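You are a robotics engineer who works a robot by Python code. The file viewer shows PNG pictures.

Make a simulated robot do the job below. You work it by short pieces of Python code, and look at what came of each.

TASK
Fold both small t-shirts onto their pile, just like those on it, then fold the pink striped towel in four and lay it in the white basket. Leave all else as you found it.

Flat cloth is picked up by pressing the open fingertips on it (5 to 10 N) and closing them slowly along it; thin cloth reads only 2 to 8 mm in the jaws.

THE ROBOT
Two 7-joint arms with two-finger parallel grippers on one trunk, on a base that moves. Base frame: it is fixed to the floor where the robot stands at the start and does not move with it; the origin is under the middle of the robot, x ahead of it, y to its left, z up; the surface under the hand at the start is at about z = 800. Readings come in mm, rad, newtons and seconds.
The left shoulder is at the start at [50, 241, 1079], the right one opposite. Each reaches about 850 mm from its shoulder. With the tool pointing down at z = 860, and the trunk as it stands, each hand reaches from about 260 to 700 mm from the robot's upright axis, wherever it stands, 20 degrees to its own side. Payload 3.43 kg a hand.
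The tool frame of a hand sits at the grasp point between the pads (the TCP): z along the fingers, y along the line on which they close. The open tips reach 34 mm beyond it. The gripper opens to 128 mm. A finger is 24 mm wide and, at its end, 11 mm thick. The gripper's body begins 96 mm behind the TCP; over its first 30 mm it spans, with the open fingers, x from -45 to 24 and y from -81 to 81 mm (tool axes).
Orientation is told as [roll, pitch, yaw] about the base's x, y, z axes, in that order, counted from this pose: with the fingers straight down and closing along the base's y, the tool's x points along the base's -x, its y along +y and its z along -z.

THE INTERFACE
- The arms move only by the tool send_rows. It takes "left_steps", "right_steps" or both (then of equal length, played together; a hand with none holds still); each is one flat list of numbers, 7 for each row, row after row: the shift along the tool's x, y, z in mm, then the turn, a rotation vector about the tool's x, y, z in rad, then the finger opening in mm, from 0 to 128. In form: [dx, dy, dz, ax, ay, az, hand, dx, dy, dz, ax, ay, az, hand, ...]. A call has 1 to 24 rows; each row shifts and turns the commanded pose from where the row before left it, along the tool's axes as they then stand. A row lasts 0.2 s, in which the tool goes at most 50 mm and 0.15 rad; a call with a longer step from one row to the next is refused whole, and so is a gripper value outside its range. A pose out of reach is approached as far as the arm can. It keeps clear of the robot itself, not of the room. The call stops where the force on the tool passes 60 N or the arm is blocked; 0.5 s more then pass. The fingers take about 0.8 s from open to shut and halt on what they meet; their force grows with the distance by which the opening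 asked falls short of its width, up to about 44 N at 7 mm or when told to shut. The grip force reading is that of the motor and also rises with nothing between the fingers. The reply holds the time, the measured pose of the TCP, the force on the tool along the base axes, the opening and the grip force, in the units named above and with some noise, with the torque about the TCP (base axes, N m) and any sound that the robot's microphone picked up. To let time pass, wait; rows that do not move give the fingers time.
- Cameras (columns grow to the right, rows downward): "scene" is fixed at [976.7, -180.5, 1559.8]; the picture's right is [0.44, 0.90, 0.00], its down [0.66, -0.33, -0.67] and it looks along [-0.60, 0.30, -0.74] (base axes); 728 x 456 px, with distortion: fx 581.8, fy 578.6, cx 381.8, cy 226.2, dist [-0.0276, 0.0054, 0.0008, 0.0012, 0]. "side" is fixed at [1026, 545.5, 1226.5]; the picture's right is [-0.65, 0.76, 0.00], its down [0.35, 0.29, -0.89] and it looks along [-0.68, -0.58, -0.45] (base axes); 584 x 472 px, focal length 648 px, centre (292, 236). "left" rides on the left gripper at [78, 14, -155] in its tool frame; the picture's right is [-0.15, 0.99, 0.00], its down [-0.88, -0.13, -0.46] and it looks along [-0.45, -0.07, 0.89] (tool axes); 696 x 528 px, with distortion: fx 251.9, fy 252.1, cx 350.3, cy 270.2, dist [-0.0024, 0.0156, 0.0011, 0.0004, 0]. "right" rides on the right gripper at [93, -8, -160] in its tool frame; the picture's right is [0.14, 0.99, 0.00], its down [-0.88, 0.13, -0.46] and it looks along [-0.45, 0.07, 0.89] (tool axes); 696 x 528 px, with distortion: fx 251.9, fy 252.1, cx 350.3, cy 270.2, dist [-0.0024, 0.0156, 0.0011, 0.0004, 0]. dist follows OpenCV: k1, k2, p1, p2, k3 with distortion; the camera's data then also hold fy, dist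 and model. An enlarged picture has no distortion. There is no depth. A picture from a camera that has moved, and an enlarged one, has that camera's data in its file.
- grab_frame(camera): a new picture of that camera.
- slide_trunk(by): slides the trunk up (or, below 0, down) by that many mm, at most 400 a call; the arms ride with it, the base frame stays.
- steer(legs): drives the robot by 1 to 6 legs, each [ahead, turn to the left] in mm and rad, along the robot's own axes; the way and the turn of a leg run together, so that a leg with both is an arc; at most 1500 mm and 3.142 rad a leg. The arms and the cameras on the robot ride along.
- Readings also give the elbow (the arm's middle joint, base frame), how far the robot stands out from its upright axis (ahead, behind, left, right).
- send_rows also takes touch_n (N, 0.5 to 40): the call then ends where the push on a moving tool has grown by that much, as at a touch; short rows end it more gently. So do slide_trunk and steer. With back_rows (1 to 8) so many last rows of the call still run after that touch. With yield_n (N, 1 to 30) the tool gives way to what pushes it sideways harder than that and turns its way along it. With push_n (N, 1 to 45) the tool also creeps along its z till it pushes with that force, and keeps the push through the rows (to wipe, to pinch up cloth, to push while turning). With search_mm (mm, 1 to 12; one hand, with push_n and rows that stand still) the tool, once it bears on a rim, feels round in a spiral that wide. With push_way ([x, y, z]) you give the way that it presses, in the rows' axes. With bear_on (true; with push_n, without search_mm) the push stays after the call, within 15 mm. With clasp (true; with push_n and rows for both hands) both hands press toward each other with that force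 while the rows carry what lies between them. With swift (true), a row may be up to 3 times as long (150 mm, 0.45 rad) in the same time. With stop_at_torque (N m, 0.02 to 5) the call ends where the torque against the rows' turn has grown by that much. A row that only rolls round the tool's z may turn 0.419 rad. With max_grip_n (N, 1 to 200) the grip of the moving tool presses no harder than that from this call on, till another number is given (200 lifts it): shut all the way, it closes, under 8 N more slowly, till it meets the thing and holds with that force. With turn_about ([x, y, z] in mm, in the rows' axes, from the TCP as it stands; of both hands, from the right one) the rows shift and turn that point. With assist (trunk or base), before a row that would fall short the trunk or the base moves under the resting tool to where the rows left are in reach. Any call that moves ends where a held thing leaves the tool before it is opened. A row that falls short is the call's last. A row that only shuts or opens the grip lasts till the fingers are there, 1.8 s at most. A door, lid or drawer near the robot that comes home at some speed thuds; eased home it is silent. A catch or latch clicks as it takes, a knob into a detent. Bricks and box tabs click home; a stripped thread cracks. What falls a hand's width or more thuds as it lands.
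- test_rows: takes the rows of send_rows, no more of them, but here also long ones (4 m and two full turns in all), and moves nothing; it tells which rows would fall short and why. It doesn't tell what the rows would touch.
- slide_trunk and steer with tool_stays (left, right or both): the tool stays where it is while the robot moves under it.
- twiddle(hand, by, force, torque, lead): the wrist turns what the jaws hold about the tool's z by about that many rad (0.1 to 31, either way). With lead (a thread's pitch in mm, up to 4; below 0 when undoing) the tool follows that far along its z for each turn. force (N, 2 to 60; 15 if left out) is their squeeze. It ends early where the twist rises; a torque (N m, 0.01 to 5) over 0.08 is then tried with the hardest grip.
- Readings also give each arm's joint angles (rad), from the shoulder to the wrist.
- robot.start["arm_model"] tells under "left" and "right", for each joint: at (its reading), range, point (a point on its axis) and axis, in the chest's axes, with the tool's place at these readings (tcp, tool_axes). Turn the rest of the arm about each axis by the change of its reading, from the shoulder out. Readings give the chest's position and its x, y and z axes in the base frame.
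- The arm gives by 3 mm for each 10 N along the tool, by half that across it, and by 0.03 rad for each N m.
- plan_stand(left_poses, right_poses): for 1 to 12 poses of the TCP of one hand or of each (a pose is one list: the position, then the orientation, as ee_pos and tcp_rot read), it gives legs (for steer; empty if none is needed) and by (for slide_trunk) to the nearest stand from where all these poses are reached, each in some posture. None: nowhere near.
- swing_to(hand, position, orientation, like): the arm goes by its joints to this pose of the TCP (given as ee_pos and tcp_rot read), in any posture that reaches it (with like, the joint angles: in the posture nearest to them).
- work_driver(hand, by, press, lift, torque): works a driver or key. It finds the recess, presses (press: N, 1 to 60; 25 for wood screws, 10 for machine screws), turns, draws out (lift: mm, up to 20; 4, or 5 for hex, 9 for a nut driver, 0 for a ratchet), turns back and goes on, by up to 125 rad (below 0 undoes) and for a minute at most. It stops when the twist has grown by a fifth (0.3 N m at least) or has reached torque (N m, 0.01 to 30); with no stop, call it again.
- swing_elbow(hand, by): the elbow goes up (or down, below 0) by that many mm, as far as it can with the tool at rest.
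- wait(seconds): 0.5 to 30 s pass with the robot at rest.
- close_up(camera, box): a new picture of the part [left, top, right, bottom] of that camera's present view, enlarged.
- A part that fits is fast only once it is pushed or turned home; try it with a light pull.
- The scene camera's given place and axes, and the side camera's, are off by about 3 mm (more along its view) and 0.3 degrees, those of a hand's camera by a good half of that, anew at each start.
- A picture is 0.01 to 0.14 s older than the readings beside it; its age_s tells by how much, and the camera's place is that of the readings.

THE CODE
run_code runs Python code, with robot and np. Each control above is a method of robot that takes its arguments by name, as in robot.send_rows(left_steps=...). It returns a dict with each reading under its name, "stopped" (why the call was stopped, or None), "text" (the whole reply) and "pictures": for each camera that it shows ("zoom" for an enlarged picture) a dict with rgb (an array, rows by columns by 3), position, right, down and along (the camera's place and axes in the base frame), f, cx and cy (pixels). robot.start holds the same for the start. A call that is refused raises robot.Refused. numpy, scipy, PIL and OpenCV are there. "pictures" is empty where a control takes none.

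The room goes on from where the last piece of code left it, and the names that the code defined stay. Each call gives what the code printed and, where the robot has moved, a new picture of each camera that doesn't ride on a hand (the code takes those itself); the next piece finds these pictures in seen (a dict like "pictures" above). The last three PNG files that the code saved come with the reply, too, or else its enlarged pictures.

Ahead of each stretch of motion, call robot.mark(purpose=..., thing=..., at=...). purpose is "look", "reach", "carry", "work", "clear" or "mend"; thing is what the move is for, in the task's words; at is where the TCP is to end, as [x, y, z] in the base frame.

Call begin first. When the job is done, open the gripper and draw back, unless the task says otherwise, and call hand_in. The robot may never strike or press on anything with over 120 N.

Request:
begin()

```text
The code runs in /workdir/runs/start0.
t: 0.0
left_ee_pos: [374.5, 231.8, 1055.7]
left_tcp_rot: [0.0, 0.0, 0.0]
left_ft_force: [0.0, 0.0, 0.0]
left_wrist_torque: [0.0, 0.0, 0.0]
left_grip_width: 128.0
left_finger_force: 0.0
left_joint angles: [-0.431, 2.386, 0.845, 1.897, 2.328, -1.539, 0.827]
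left_elbow: [161.0, 443.0, 1288.0]
right_ee_pos: [429.7, -95.0, 1056.0]
right_tcp_rot: [-0.002, 0.0, 0.002]
right_ft_force: [0.0, 0.0, 0.0]
right_wrist_torque: [0.0, 0.0, 0.0]
right_grip_width: 128.0
right_finger_force: 0.0
right_joint angles: [1.941, 0.433, -1.375, 1.573, -1.216, 1.908, -1.911]
right_elbow: [319.0, -354.0, 1187.0]
trunk travel left (down, up): [-250.0, 151.0]
robot x, y, heading: [-0.9, 6.0, -0.001]
stands out: [480.0, 280.0, 520.0, 420.0]
chest position: [-0.0, 0.0, 1078.7]
chest axes: [[1.0, 0.0, 0.0], [0.0, 1.0, 0.0], [0.0, 0.0, 1.0]]
at 0 s; pictures: scene, side
```

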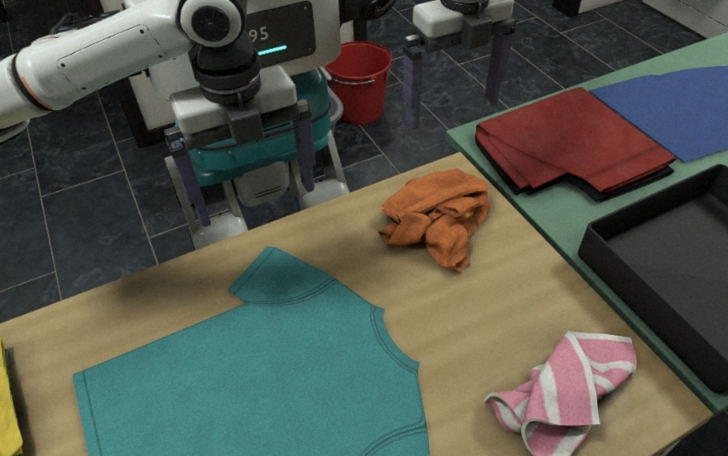

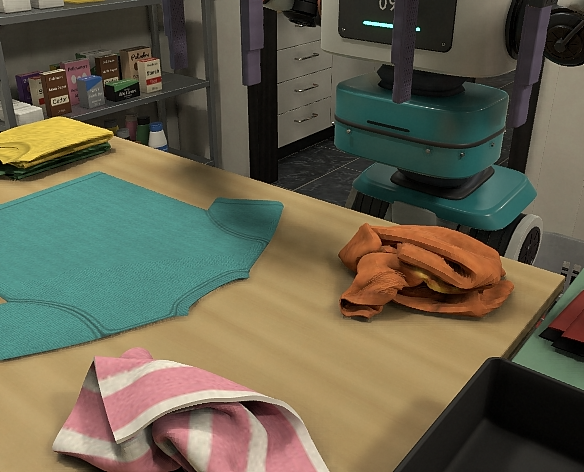

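```python
from PIL import Image
import cv2
print(robot.start.keys())
def save(p,name,scale=1):
    im=Image.fromarray(np.asarray(p['rgb']).astype(np.uint8))
    if scale!=1: im=im.resize((int(im.width*scale),int(im.height*scale)),Image.LANCZOS)
    im.save(name)
P={}
for c in ['left','right','scene','side']:
    r=robot.grab_frame(camera=c)
    P[c]=r['pictures'][c]
    print(c,{k:v for k,v in P[c].items() if k!='rgb'})
save(P['left'],'l.png',1.5);save(P['right'],'r.png',1.5);save(P['scene'],'s.png',2)
print(robot.start['arm_model'])
```

```text
dict_keys(['stopped', 'text', 't', 'left_ee_pos', 'left_tcp_rot', 'left_ft_force', 'left_wrist_torque', 'left_grip_width', 'left_finger_force', 'left_joint angles', 'left_elbow', 'right_ee_pos', 'right_tcp_rot', 'right_ft_force', 'right_wrist_torque', 'right_grip_width', 'right_finger_force', 'right_joint angles', 'right_elbow', 'trunk travel left (down, up)', 'robot x, y, heading', 'stands out', 'chest position', 'chest axes', 'pictures', 'arm_model'])
left {'position': array([ 296.8,  244.8, 1210.3]), 'right': array([0.145 , 0.9895, 0.0013]), 'down': array([ 0.8806, -0.1297,  0.4559]), 'along': array([ 0.4513, -0.0649, -0.89  ]), 'f': 251.9, 'cx': 350.3, 'cy': 270.2, 'fy': 252.1, 'dist': array([-0.0024,  0.0156,  0.0011,  0.0004,  0.    ]), 'model': 'radial', 'age_s': 0.041}
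right {'position': array([ 336.2, -103.5, 1216.2]), 'right': array([-1.474e-01,  9.891e-01, -8.000e-04]), 'down': array([0.8804, 0.1316, 0.4556]), 'along': array([ 0.4507,  0.0664, -0.8902]), 'f': 251.9, 'cx': 350.3, 'cy': 270.2, 'fy': 252.1, 'dist': array([-0.0024,  0.0156,  0.0011,  0.0004,  0.    ]), 'model': 'radial', 'age_s': 0.043}
scene {'position': array([ 976.7, -180.5, 1559.8]), 'right': array([0.4436, 0.8962, 0.    ]), 'down': array([ 0.6617, -0.3275, -0.6745]), 'along': array([-0.6045,  0.2992, -0.7383]), 'f': 581.8, 'cx': 381.8, 'cy': 226.2, 'fy': 578.6, 'dist': array([-0.0276,  0.0054,  0.0008,  0.0012,  0.    ]), 'model': 'radial', 'age_s': 0.035}
side {'position': array([1026. ,  545.5, 1226.5]), 'right': array([-0.6487,  0.761 ,  0.    ]), 'down': array([ 0.3458,  0.2948, -0.8908]), 'along': array([-0.6779, -0.5779, -0.4545]), 'f': 648.4, 'cx': 292.0, 'cy': 236.0, 'age_s': 0.032}
{'left': {'at': [-0.43057, 2.38569, 0.84561, 1.89647, 2.32897, -1.53903, 0.82746], 'range': [[-1.15192, 2.96706], [-0.40143, 2.56563], [-2.56563, 2.56563], [0.03491, 2.51327], [-2.86234, 2.86234], [-2.00713, 2.00713], [-3.00197, 3.00197]], 'point': [[50.0, 176.7, 0.0], [50.0, 241.1, 0.0], [78.3, 304.9, 61.5], [160.5, 442.9, 208.8], [236.5, 381.8, 219.4], [374.6, 231.8, 212.9], [374.5, 231.8, 157.9]], 'axis': [[0.0, -1.0, 0.0], [0.9087, 0.0, -0.4175], [-0.3038, -0.6859, -0.6612], [0.4901, 0.4827, -0.7258], [-0.6768, 0.7354, 0.032], [-0.7358, -0.6772, 0.0002], [0.0003, -0.0001, 1.0]], 'slides': [False, False, False, False, False, False, False], 'tcp': [374.5, 231.8, -23.1], 'tool_axes': [[-1.0, -0.0007, 0.0003], [-0.0007, 1.0, 0.0001], [-0.0003, 0.0001, -1.0]]}, 'right': {'at': [1.93993, 0.43337, -1.37584, 1.57254, -1.21719, 1.90695, -1.91061], 'range': [[-1.15192, 2.96706], [-0.40143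, 2.56563], [-2.56563, 2.56563], [0.03491, 2.51327], [-2.86234, 2.86234], [-2.00713, 2.00713], [-3.00197, 3.00197]], 'point': [[50.0, -176.8, 0.0], [50.0, -241.2, 0.0], [128.7, -280.2, 30.5], [318.7, -353.5, 108.1], [365.7, -276.4, 146.2], [429.5, -94.6, 213.3], [429.5, -94.7, 158.3]], 'axis': [[0.0, -1.0, 0.0], [0.3608, 0.0, -0.9326], [0.8464, -0.42, 0.3275], [-0.4298, -0.1758, 0.8856], [0.313, 0.8911, 0.3287], [-0.9434, 0.3318, -0.0011], [0.0006, -0.0015, -1.0]], 'slides': [False, False, False, False, False, False, False], 'tcp': [429.7, -94.9, -22.7], 'tool_axes': [[-1.0, -0.0017, -0.0006], [-0.0017, 1.0, -0.0015], [0.0006, -0.0015, -1.0]]}}
at 0 s; pictures: l.png, r.png, s.png
```

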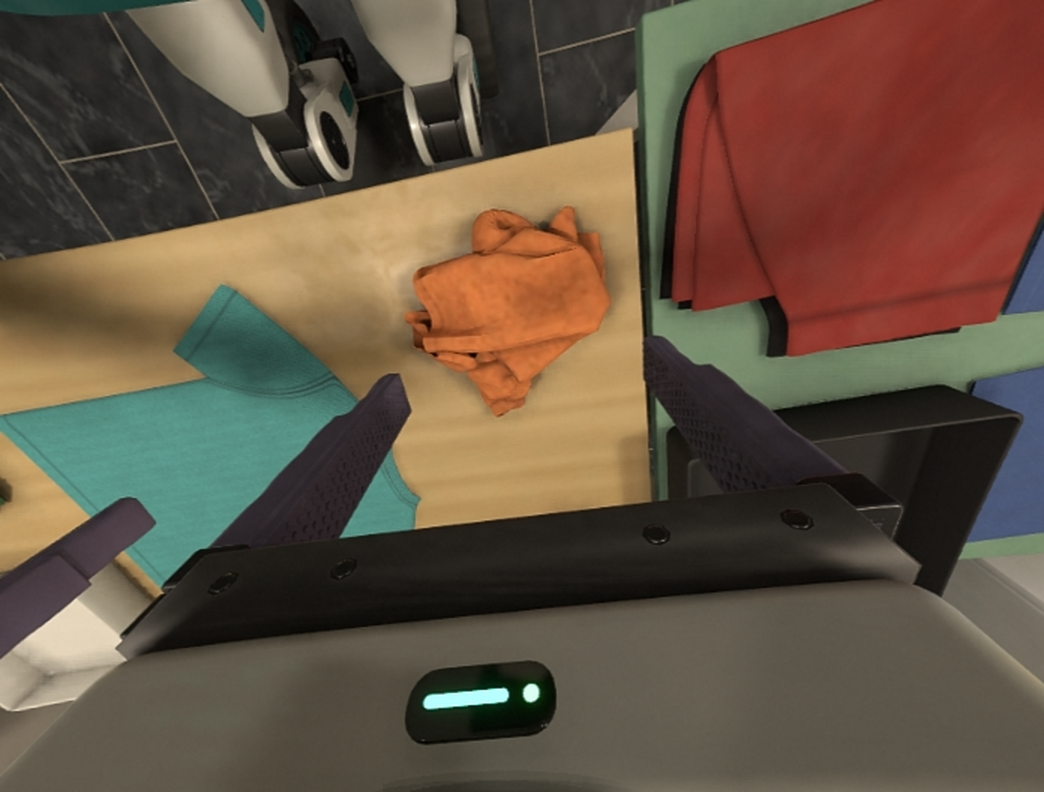

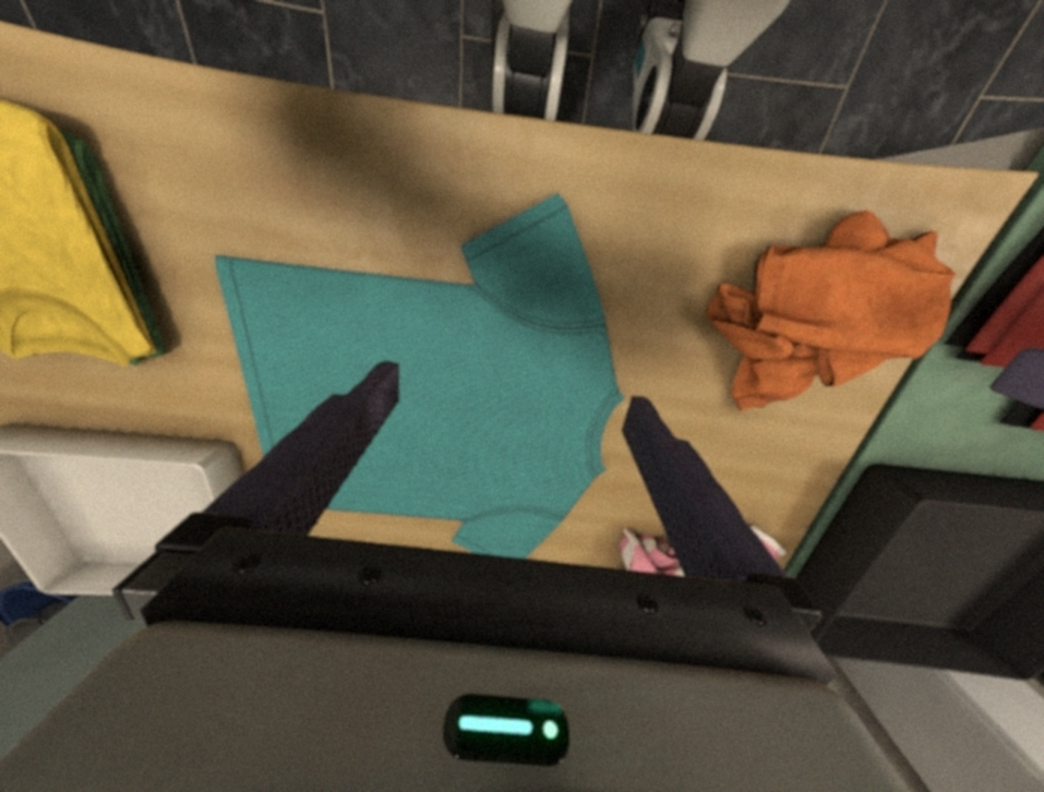

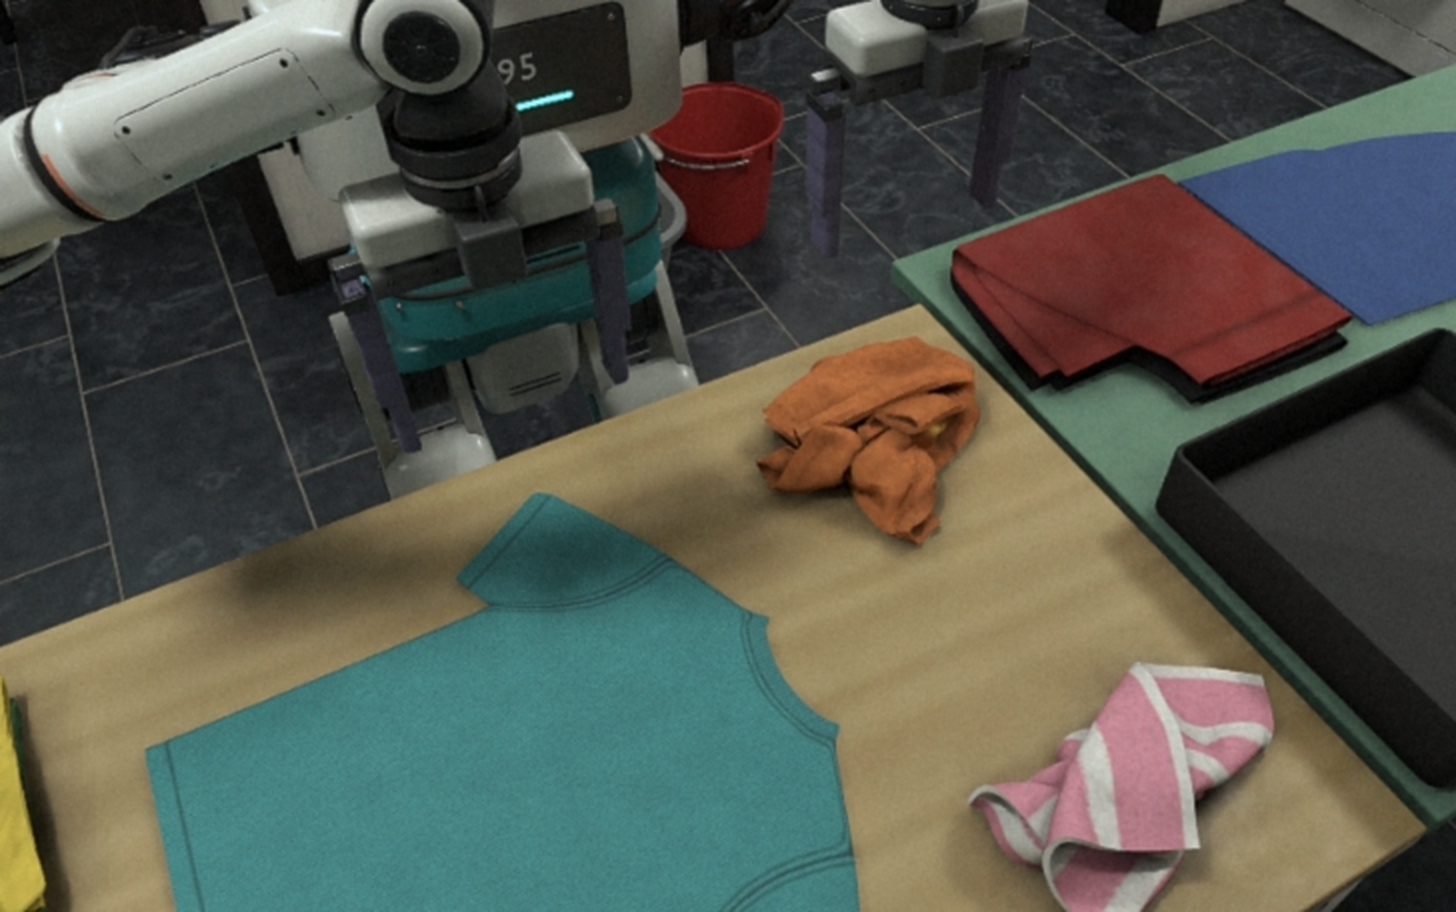

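```python
def proj(p,X):
    X=np.asarray(X,float); d=X-np.asarray(p['position'])
    x=d@np.asarray(p['right']);y=d@np.asarray(p['down']);z=d@np.asarray(p['along'])
    z=np.where(z<1e-3,1e-3,z)
    x=x/z;y=y/z
    if 'dist' in p and p['dist'] is not None:
        k1,k2,p1,p2,k3=p['dist'];r2=x*x+y*y
        f=1+k1*r2+k2*r2**2+k3*r2**3
        x,y=x*f+2*p1*x*y+p2*(r2+2*x*x),y*f+p1*(r2+2*y*y)+2*p2*x*y
    return np.stack([p['f']*x+p['cx'],p.get('fy',p['f'])*y+p['cy']],-1)
def ray(p,uv):
    K=np.array([[p['f'],0,p['cx']],[0,p.get('fy',p['f']),p['cy']],[0,0,1.]])
    D=np.asarray(p.get('dist',np.zeros(5)),float)
    x,y=cv2.undistortPoints(np.array([[uv]],float),K,D)[0,0]
    d=x*np.asarray(p['right'])+y*np.asarray(p['down'])+np.asarray(p['along'])
    return np.asarray(p['position'],float),d/np.linalg.norm(d)
def bp(p,uv,z=800):
    o,d=ray(p,uv);return o+d*(z-o[2])/d[2]
def tri(*obs):
    A=np.zeros((3,3));b=np.zeros(3);R=[]
    for p,uv in obs:
        o,d=ray(p,uv);M=np.eye(3)-np.outer(d,d);A+=M;b+=M@o;R.append((o,M))
    X=np.linalg.solve(A,b)
    return X.round(1),[round(float(np.linalg.norm(M@(X-o))),1) for o,M in R]
def ortho(p,xr=(200,950),yr=(-900,500),z=800,s=1.0,grid=100,name=None,pts=None):
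    # picture: up = +x, left = +y (as the robot sees it)
    xs=np.arange(xr[1],xr[0],-1/s);ys=np.arange(yr[1],yr[0],-1/s)
    Y,X=np.meshgrid(ys,xs);W=np.stack([X,Y,np.full_like(X,z)],-1)
    uv=proj(p,W).astype(np.float32)
    im=cv2.remap(np.ascontiguousarray(p['rgb']).astype(np.uint8),uv[...,0],uv[...,1],cv2.INTER_CUBIC)
    if grid:
        ov=im.copy()
        for x in range(int(np.ceil(xr[0]/grid))*grid,int(xr[1])+1,grid):
            r=int((xr[1]-x)*s);cv2.line(ov,(0,r),(im.shape[1],r),(255,255,255),1)
        for y in range(int(np.ceil(yr[0]/grid))*grid,int(yr[1])+1,grid):
            c=int((yr[1]-y)*s);cv2.line(ov,(c,0),(c,im.shape[0]),(255,255,255),1)
        im=cv2.addWeighted(im,.72,ov,.28,0)
        for x in range(int(np.ceil(xr[0]/grid))*grid,int(xr[1])+1,grid):
            r=int((xr[1]-x)*s);cv2.putText(im,str(x),(2,r-2),0,.45,(255,255,0),1)
        for y in range(int(np.ceil(yr[0]/grid))*grid,int(yr[1])+1,grid):
            c=int((yr[1]-y)*s);cv2.putText(im,str(y),(c+2,12),0,.45,(255,255,0),1)
    if pts is not None:
        for q in pts: cv2.circle(im,(int((yr[1]-q[1])*s),int((xr[1]-q[0])*s)),3,(255,0,0),-1)
    if name: Image.fromarray(im).save(name)
    return im
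ortho(P['right'],name='a.png',xr=(150,1000),yr=(-1000,500))
ortho(P['scene'],name='b.png',xr=(150,1000),yr=(-700,800))
z=robot.close_up(camera='side',box=[0,90,140,200])['pictures']['zoom'];save(z,'c.png');Zs0=z
print(z['rgb'].shape)
```

```text
(472, 584, 3)
at 0 s; pictures: a.png, b.png, c.png
```

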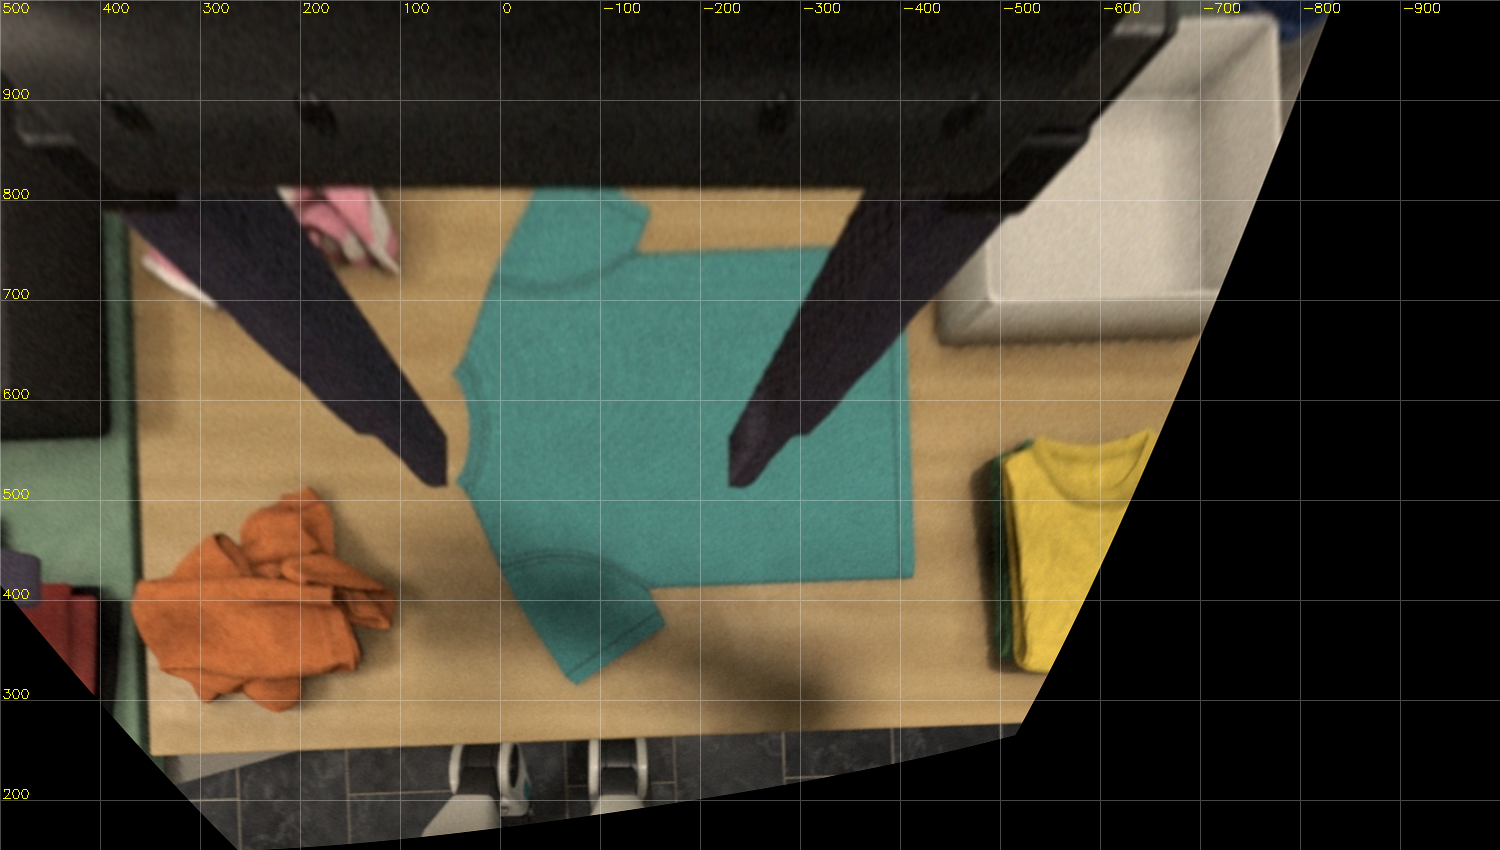

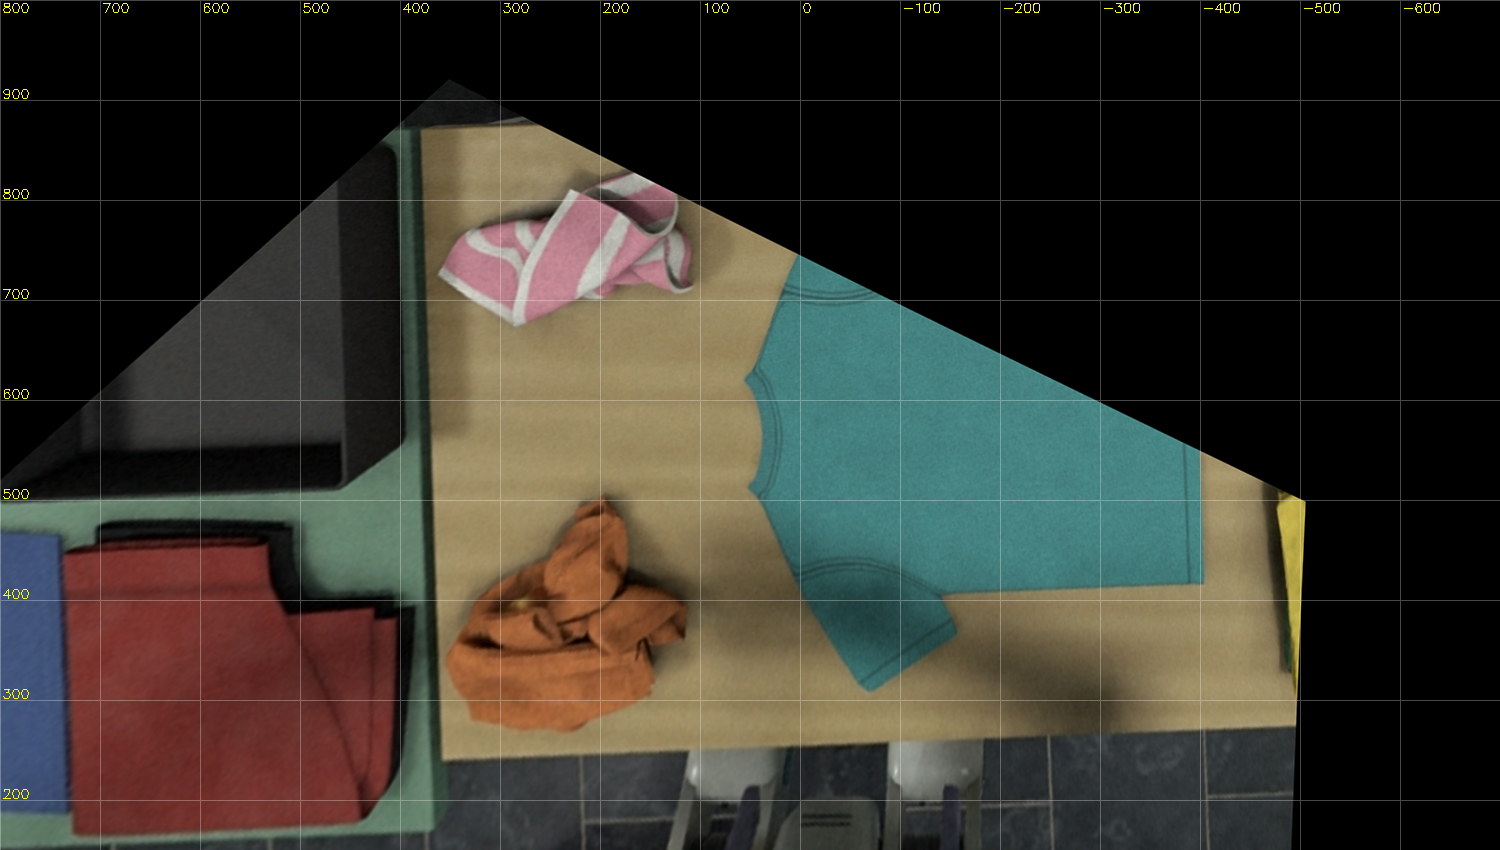

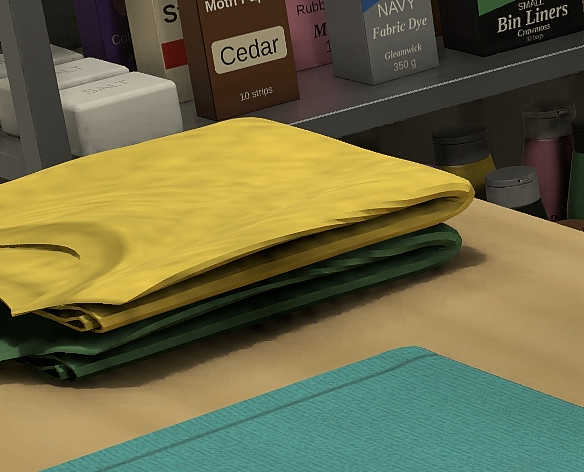

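```python
z=robot.close_up(camera='right',box=[0,50,160,270])['pictures']['zoom'];save(z,'a.png',1.6);Zr0=z
z=robot.close_up(camera='side',box=[0,110,97,188])['pictures']['zoom'];save(z,'b.png',2);Zs1=z
z=robot.close_up(camera='side',box=[30,105,127,183])['pictures']['zoom'];save(z,'c.png',2);Zs2=z
print({k:v for k,v in Zr0.items() if k!='rgb'},Zr0['rgb'].shape)
```

```text
{'position': array([ 336.2, -103.5, 1216.2]), 'right': array([-1.474e-01,  9.891e-01, -8.000e-04]), 'down': array([0.8804, 0.1316, 0.4556]), 'along': array([ 0.4507,  0.0664, -0.8902]), 'f': 611.6, 'cx': 863.0, 'cy': 524.3, 'age_s': 0.043} (524, 696, 3)
at 0 s; pictures: a.png, b.png, c.png
```

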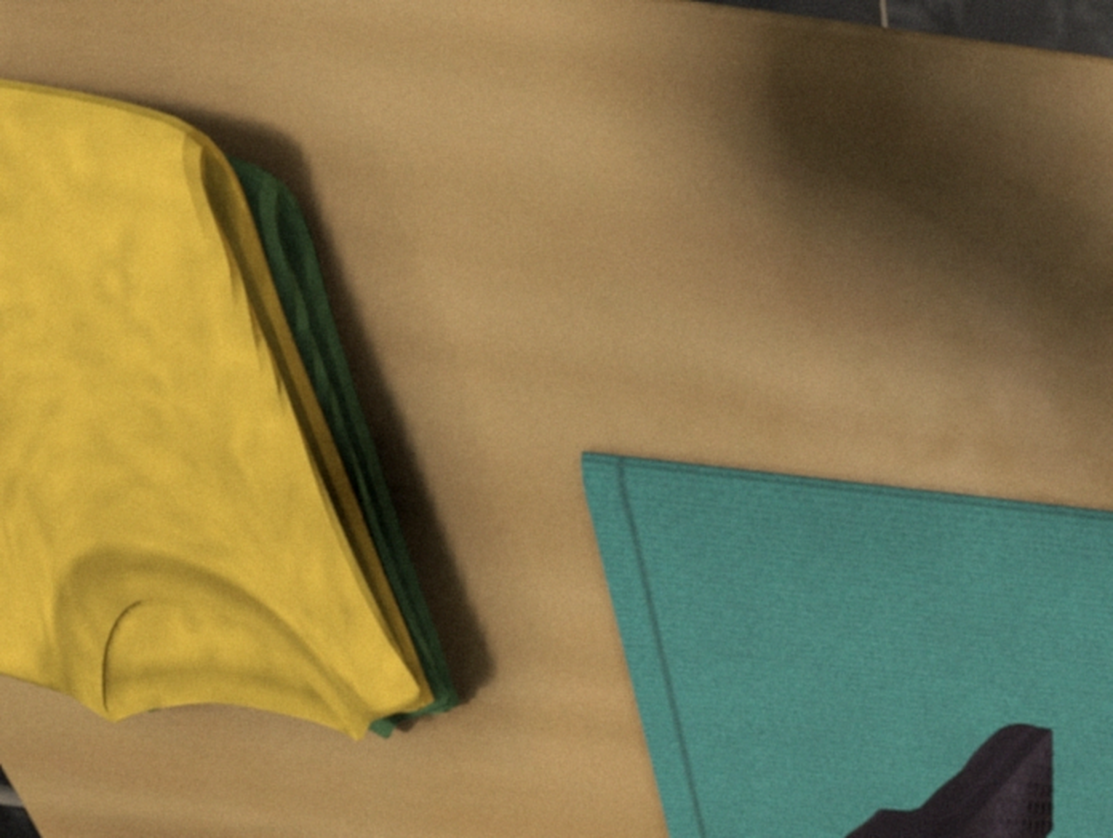

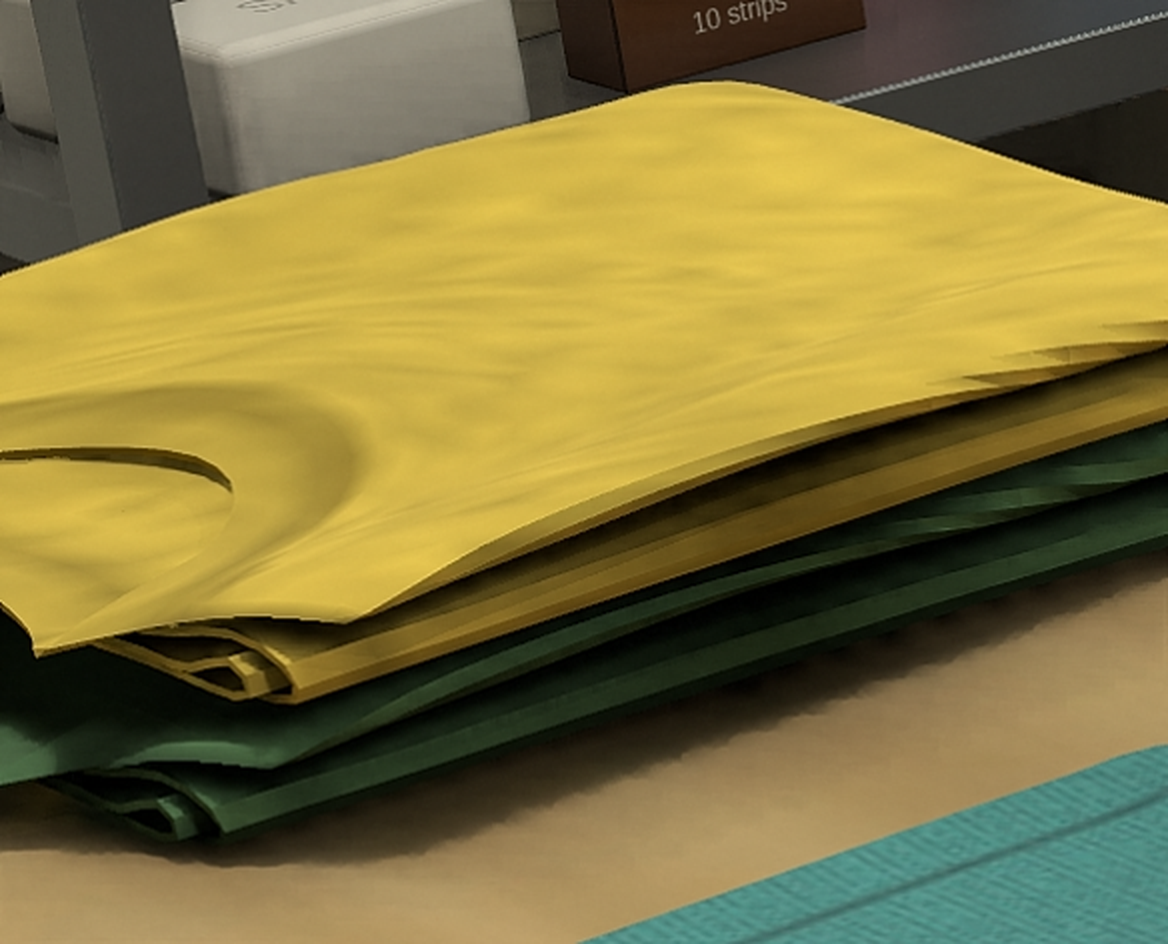

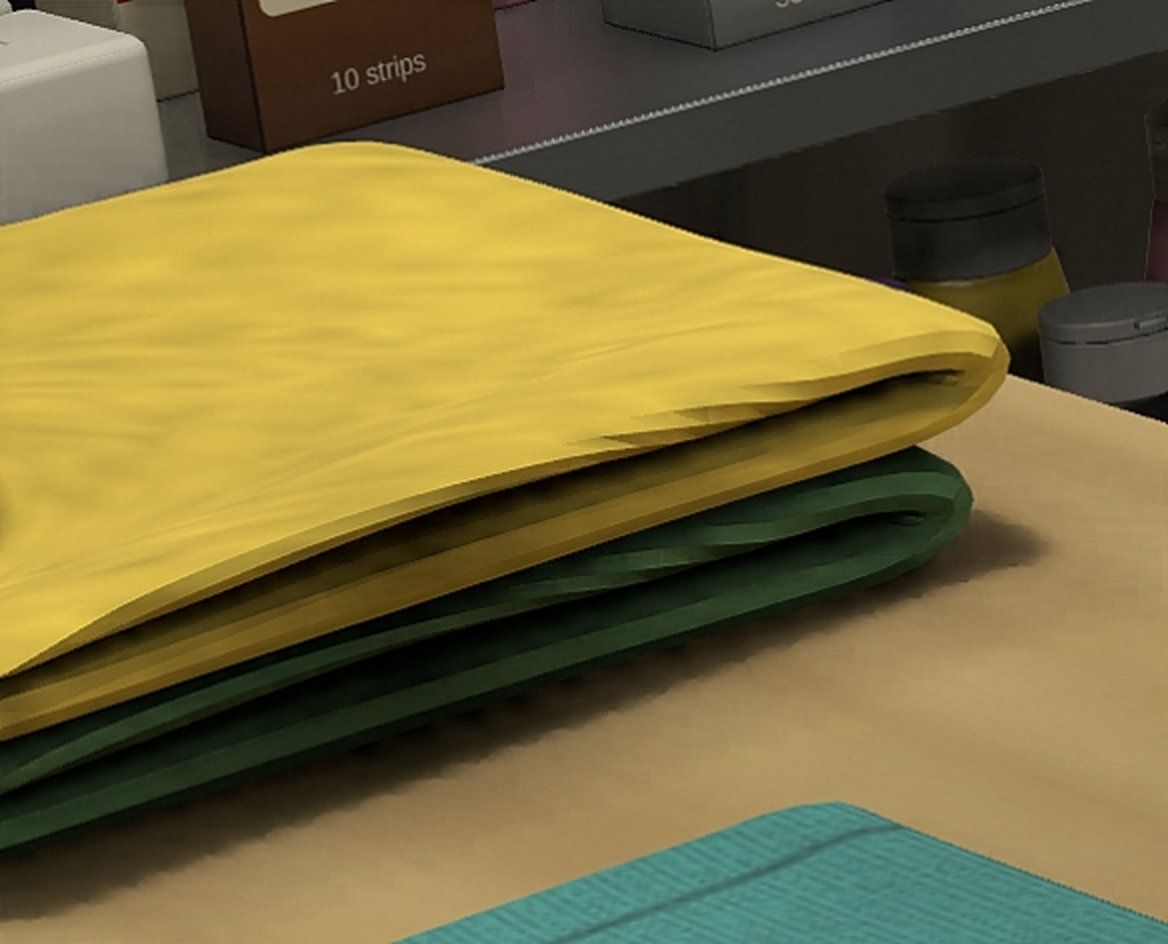

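```python
# pile points
print('collar tip near',tri((Zr0,(360/1.6,739/1.6)),(Zs1,(36/2,655/2))))
print('shoulder corner',tri((Zr0,(420/1.6,695/1.6)),(Zs1,(355/2,621/2))))
print('fold corner',tri((Zr0,(200/1.6,135/1.6)),(Zs2,(995/2,335/2))))
print('green hem corner',tri((Zr0,(455/1.6,703/1.6)),(Zs1,(222/2,830/2))))
print('teal hem corner',tri((Zr0,(583/1.6,453/1.6)),(Zs2,(835/2,802/2)),(P['scene'],(146/2,749/2))))
print('teal sleeve',tri((P['right'],(560/1.5,195/1.5)),(P['side'],(283,203)),(P['scene'],(541/2,492/2)),(P['left'],(224/1.5,285/1.5))))
print('teal collar',tri((P['right'],(622/1.5,398/1.5)),(P['side'],(249,277)),(P['scene'],(768/2,617/2)),(P['left'],(421/1.5,498/1.5))))
print('teal collar',tri((P['right'],(605/1.5,470/1.5)),(P['side'],(188,314)),(P['scene'],(838/2,725/2))))
for zz in (840,850,860):
  print(zz,bp(Zs2,(370/2,142/2),zz).round(),bp(Zr0,(112/1.6,720/1.6),zz).round(),bp(Zr0,(360/1.6,739/1.6),zz).round())
ortho(P['side'],name='a.png',xr=(150,1000),yr=(-900,500),z=800)
ortho(P['left'],name='b.png',xr=(150,1100),yr=(-900,800),z=800,s=.9)
ortho(Zs0,name='c.png',xr=(250,650),yr=(-800,-400),z=845,s=2,grid=50)
```

```text
collar tip near (array([ 550.3, -510.1,  829.5]), [1.6, 1.6])
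shoulder corner (array([ 522.1, -471.7,  836.4]), [1.0, 1.0])
fold corner (array([ 336.8, -489.2,  836.4]), [3.8, 3.8])
green hem corner (array([ 539.2, -488. ,  805.3]), [1.4, 1.4])
teal hem corner (array([ 425.5, -404.7,  807.9]), [4.1, 6.8, 5.1])
teal sleeve (array([319.2, -70.8, 807.5]), [3.4, 3.8, 5.1, 0.7])
teal collar (array([543.2,  55. , 829.9]), [37.8, 11.3, 16.1, 51.3])
teal collar (array([625.8,  49.5, 806.3]), [3.1, 2.3, 4.4])
840 [ 347. -657.  840.] [ 549. -594.  840.] [ 543. -497.  840.]
850 [ 365. -626.  850.] [ 544. -581.  850.] [ 538. -487.  850.]
860 [ 382. -595.  860.] [ 538. -568.  860.] [ 532. -476.  860.]
at 0 s; pictures: a.png, b.png, c.png
```

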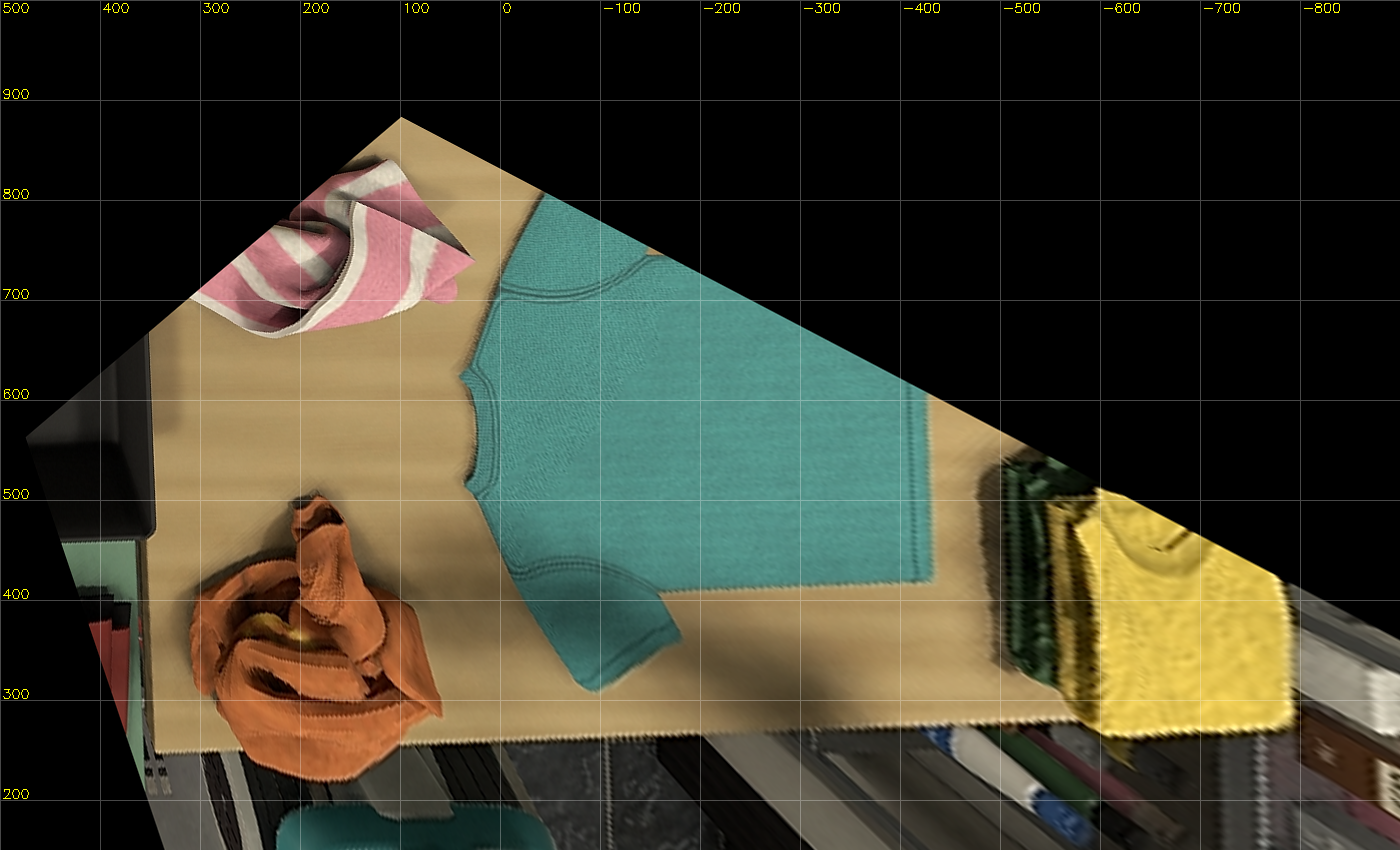

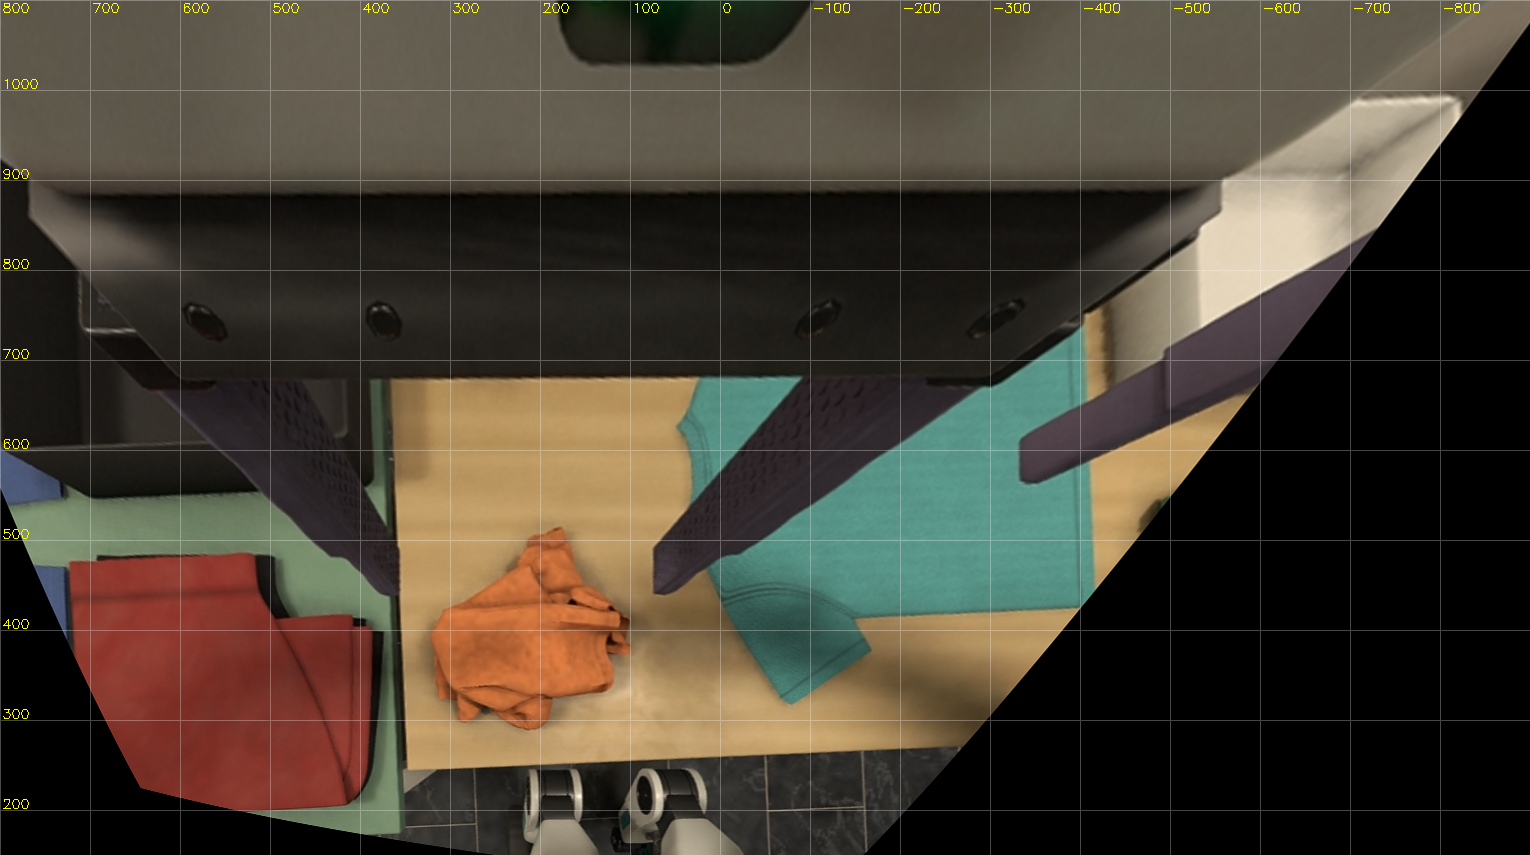

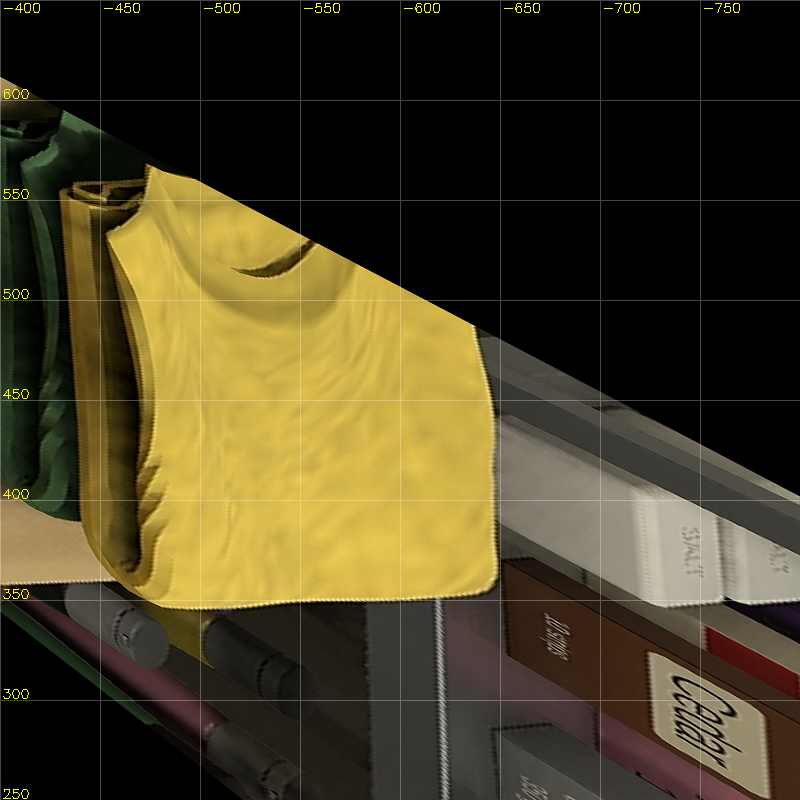

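```python
z=robot.close_up(camera='side',box=[290,0,584,290])['pictures']['zoom'];save(z,'a.png',1.6);Zs3=z
z=robot.close_up(camera='left',box=[60,0,460,200])['pictures']['zoom'];save(z,'b.png',1.6);Zl0=z
z=robot.close_up(camera='scene',box=[100,0,460,260])['pictures']['zoom'];save(z,'c.png',1.6);Zc0=z
print('bucket',bp(P['scene'],(360,118),0), 'cab',bp(P['scene'],(140,146),0),bp(P['scene'],(575,15),0),bp(P['scene'],(690,38),0))
print('side floor',[bp(P['side'],uv,0).round() for uv in [(280,148),(335,130),(570,265),(545,230),(250,165),(215,165)]])
```

```text
bucket [-922.40971635  652.63496002    0.        ] cab [-1160.58978658  -253.48103623     0.        ] [-1248.39984335  2105.64172388     0.        ] [-789.4118837 2493.1927379    0.       ]
side floor [array([-1595., -1778.,     0.]), array([-2061., -1740.,     0.]), array([-1308.,   -46.,     0.]), array([-1542.,  -234.,     0.]), array([-1289., -1720.,     0.]), array([-1169., -1862.,     0.])]
at 0 s; pictures: a.png, b.png, c.png
```

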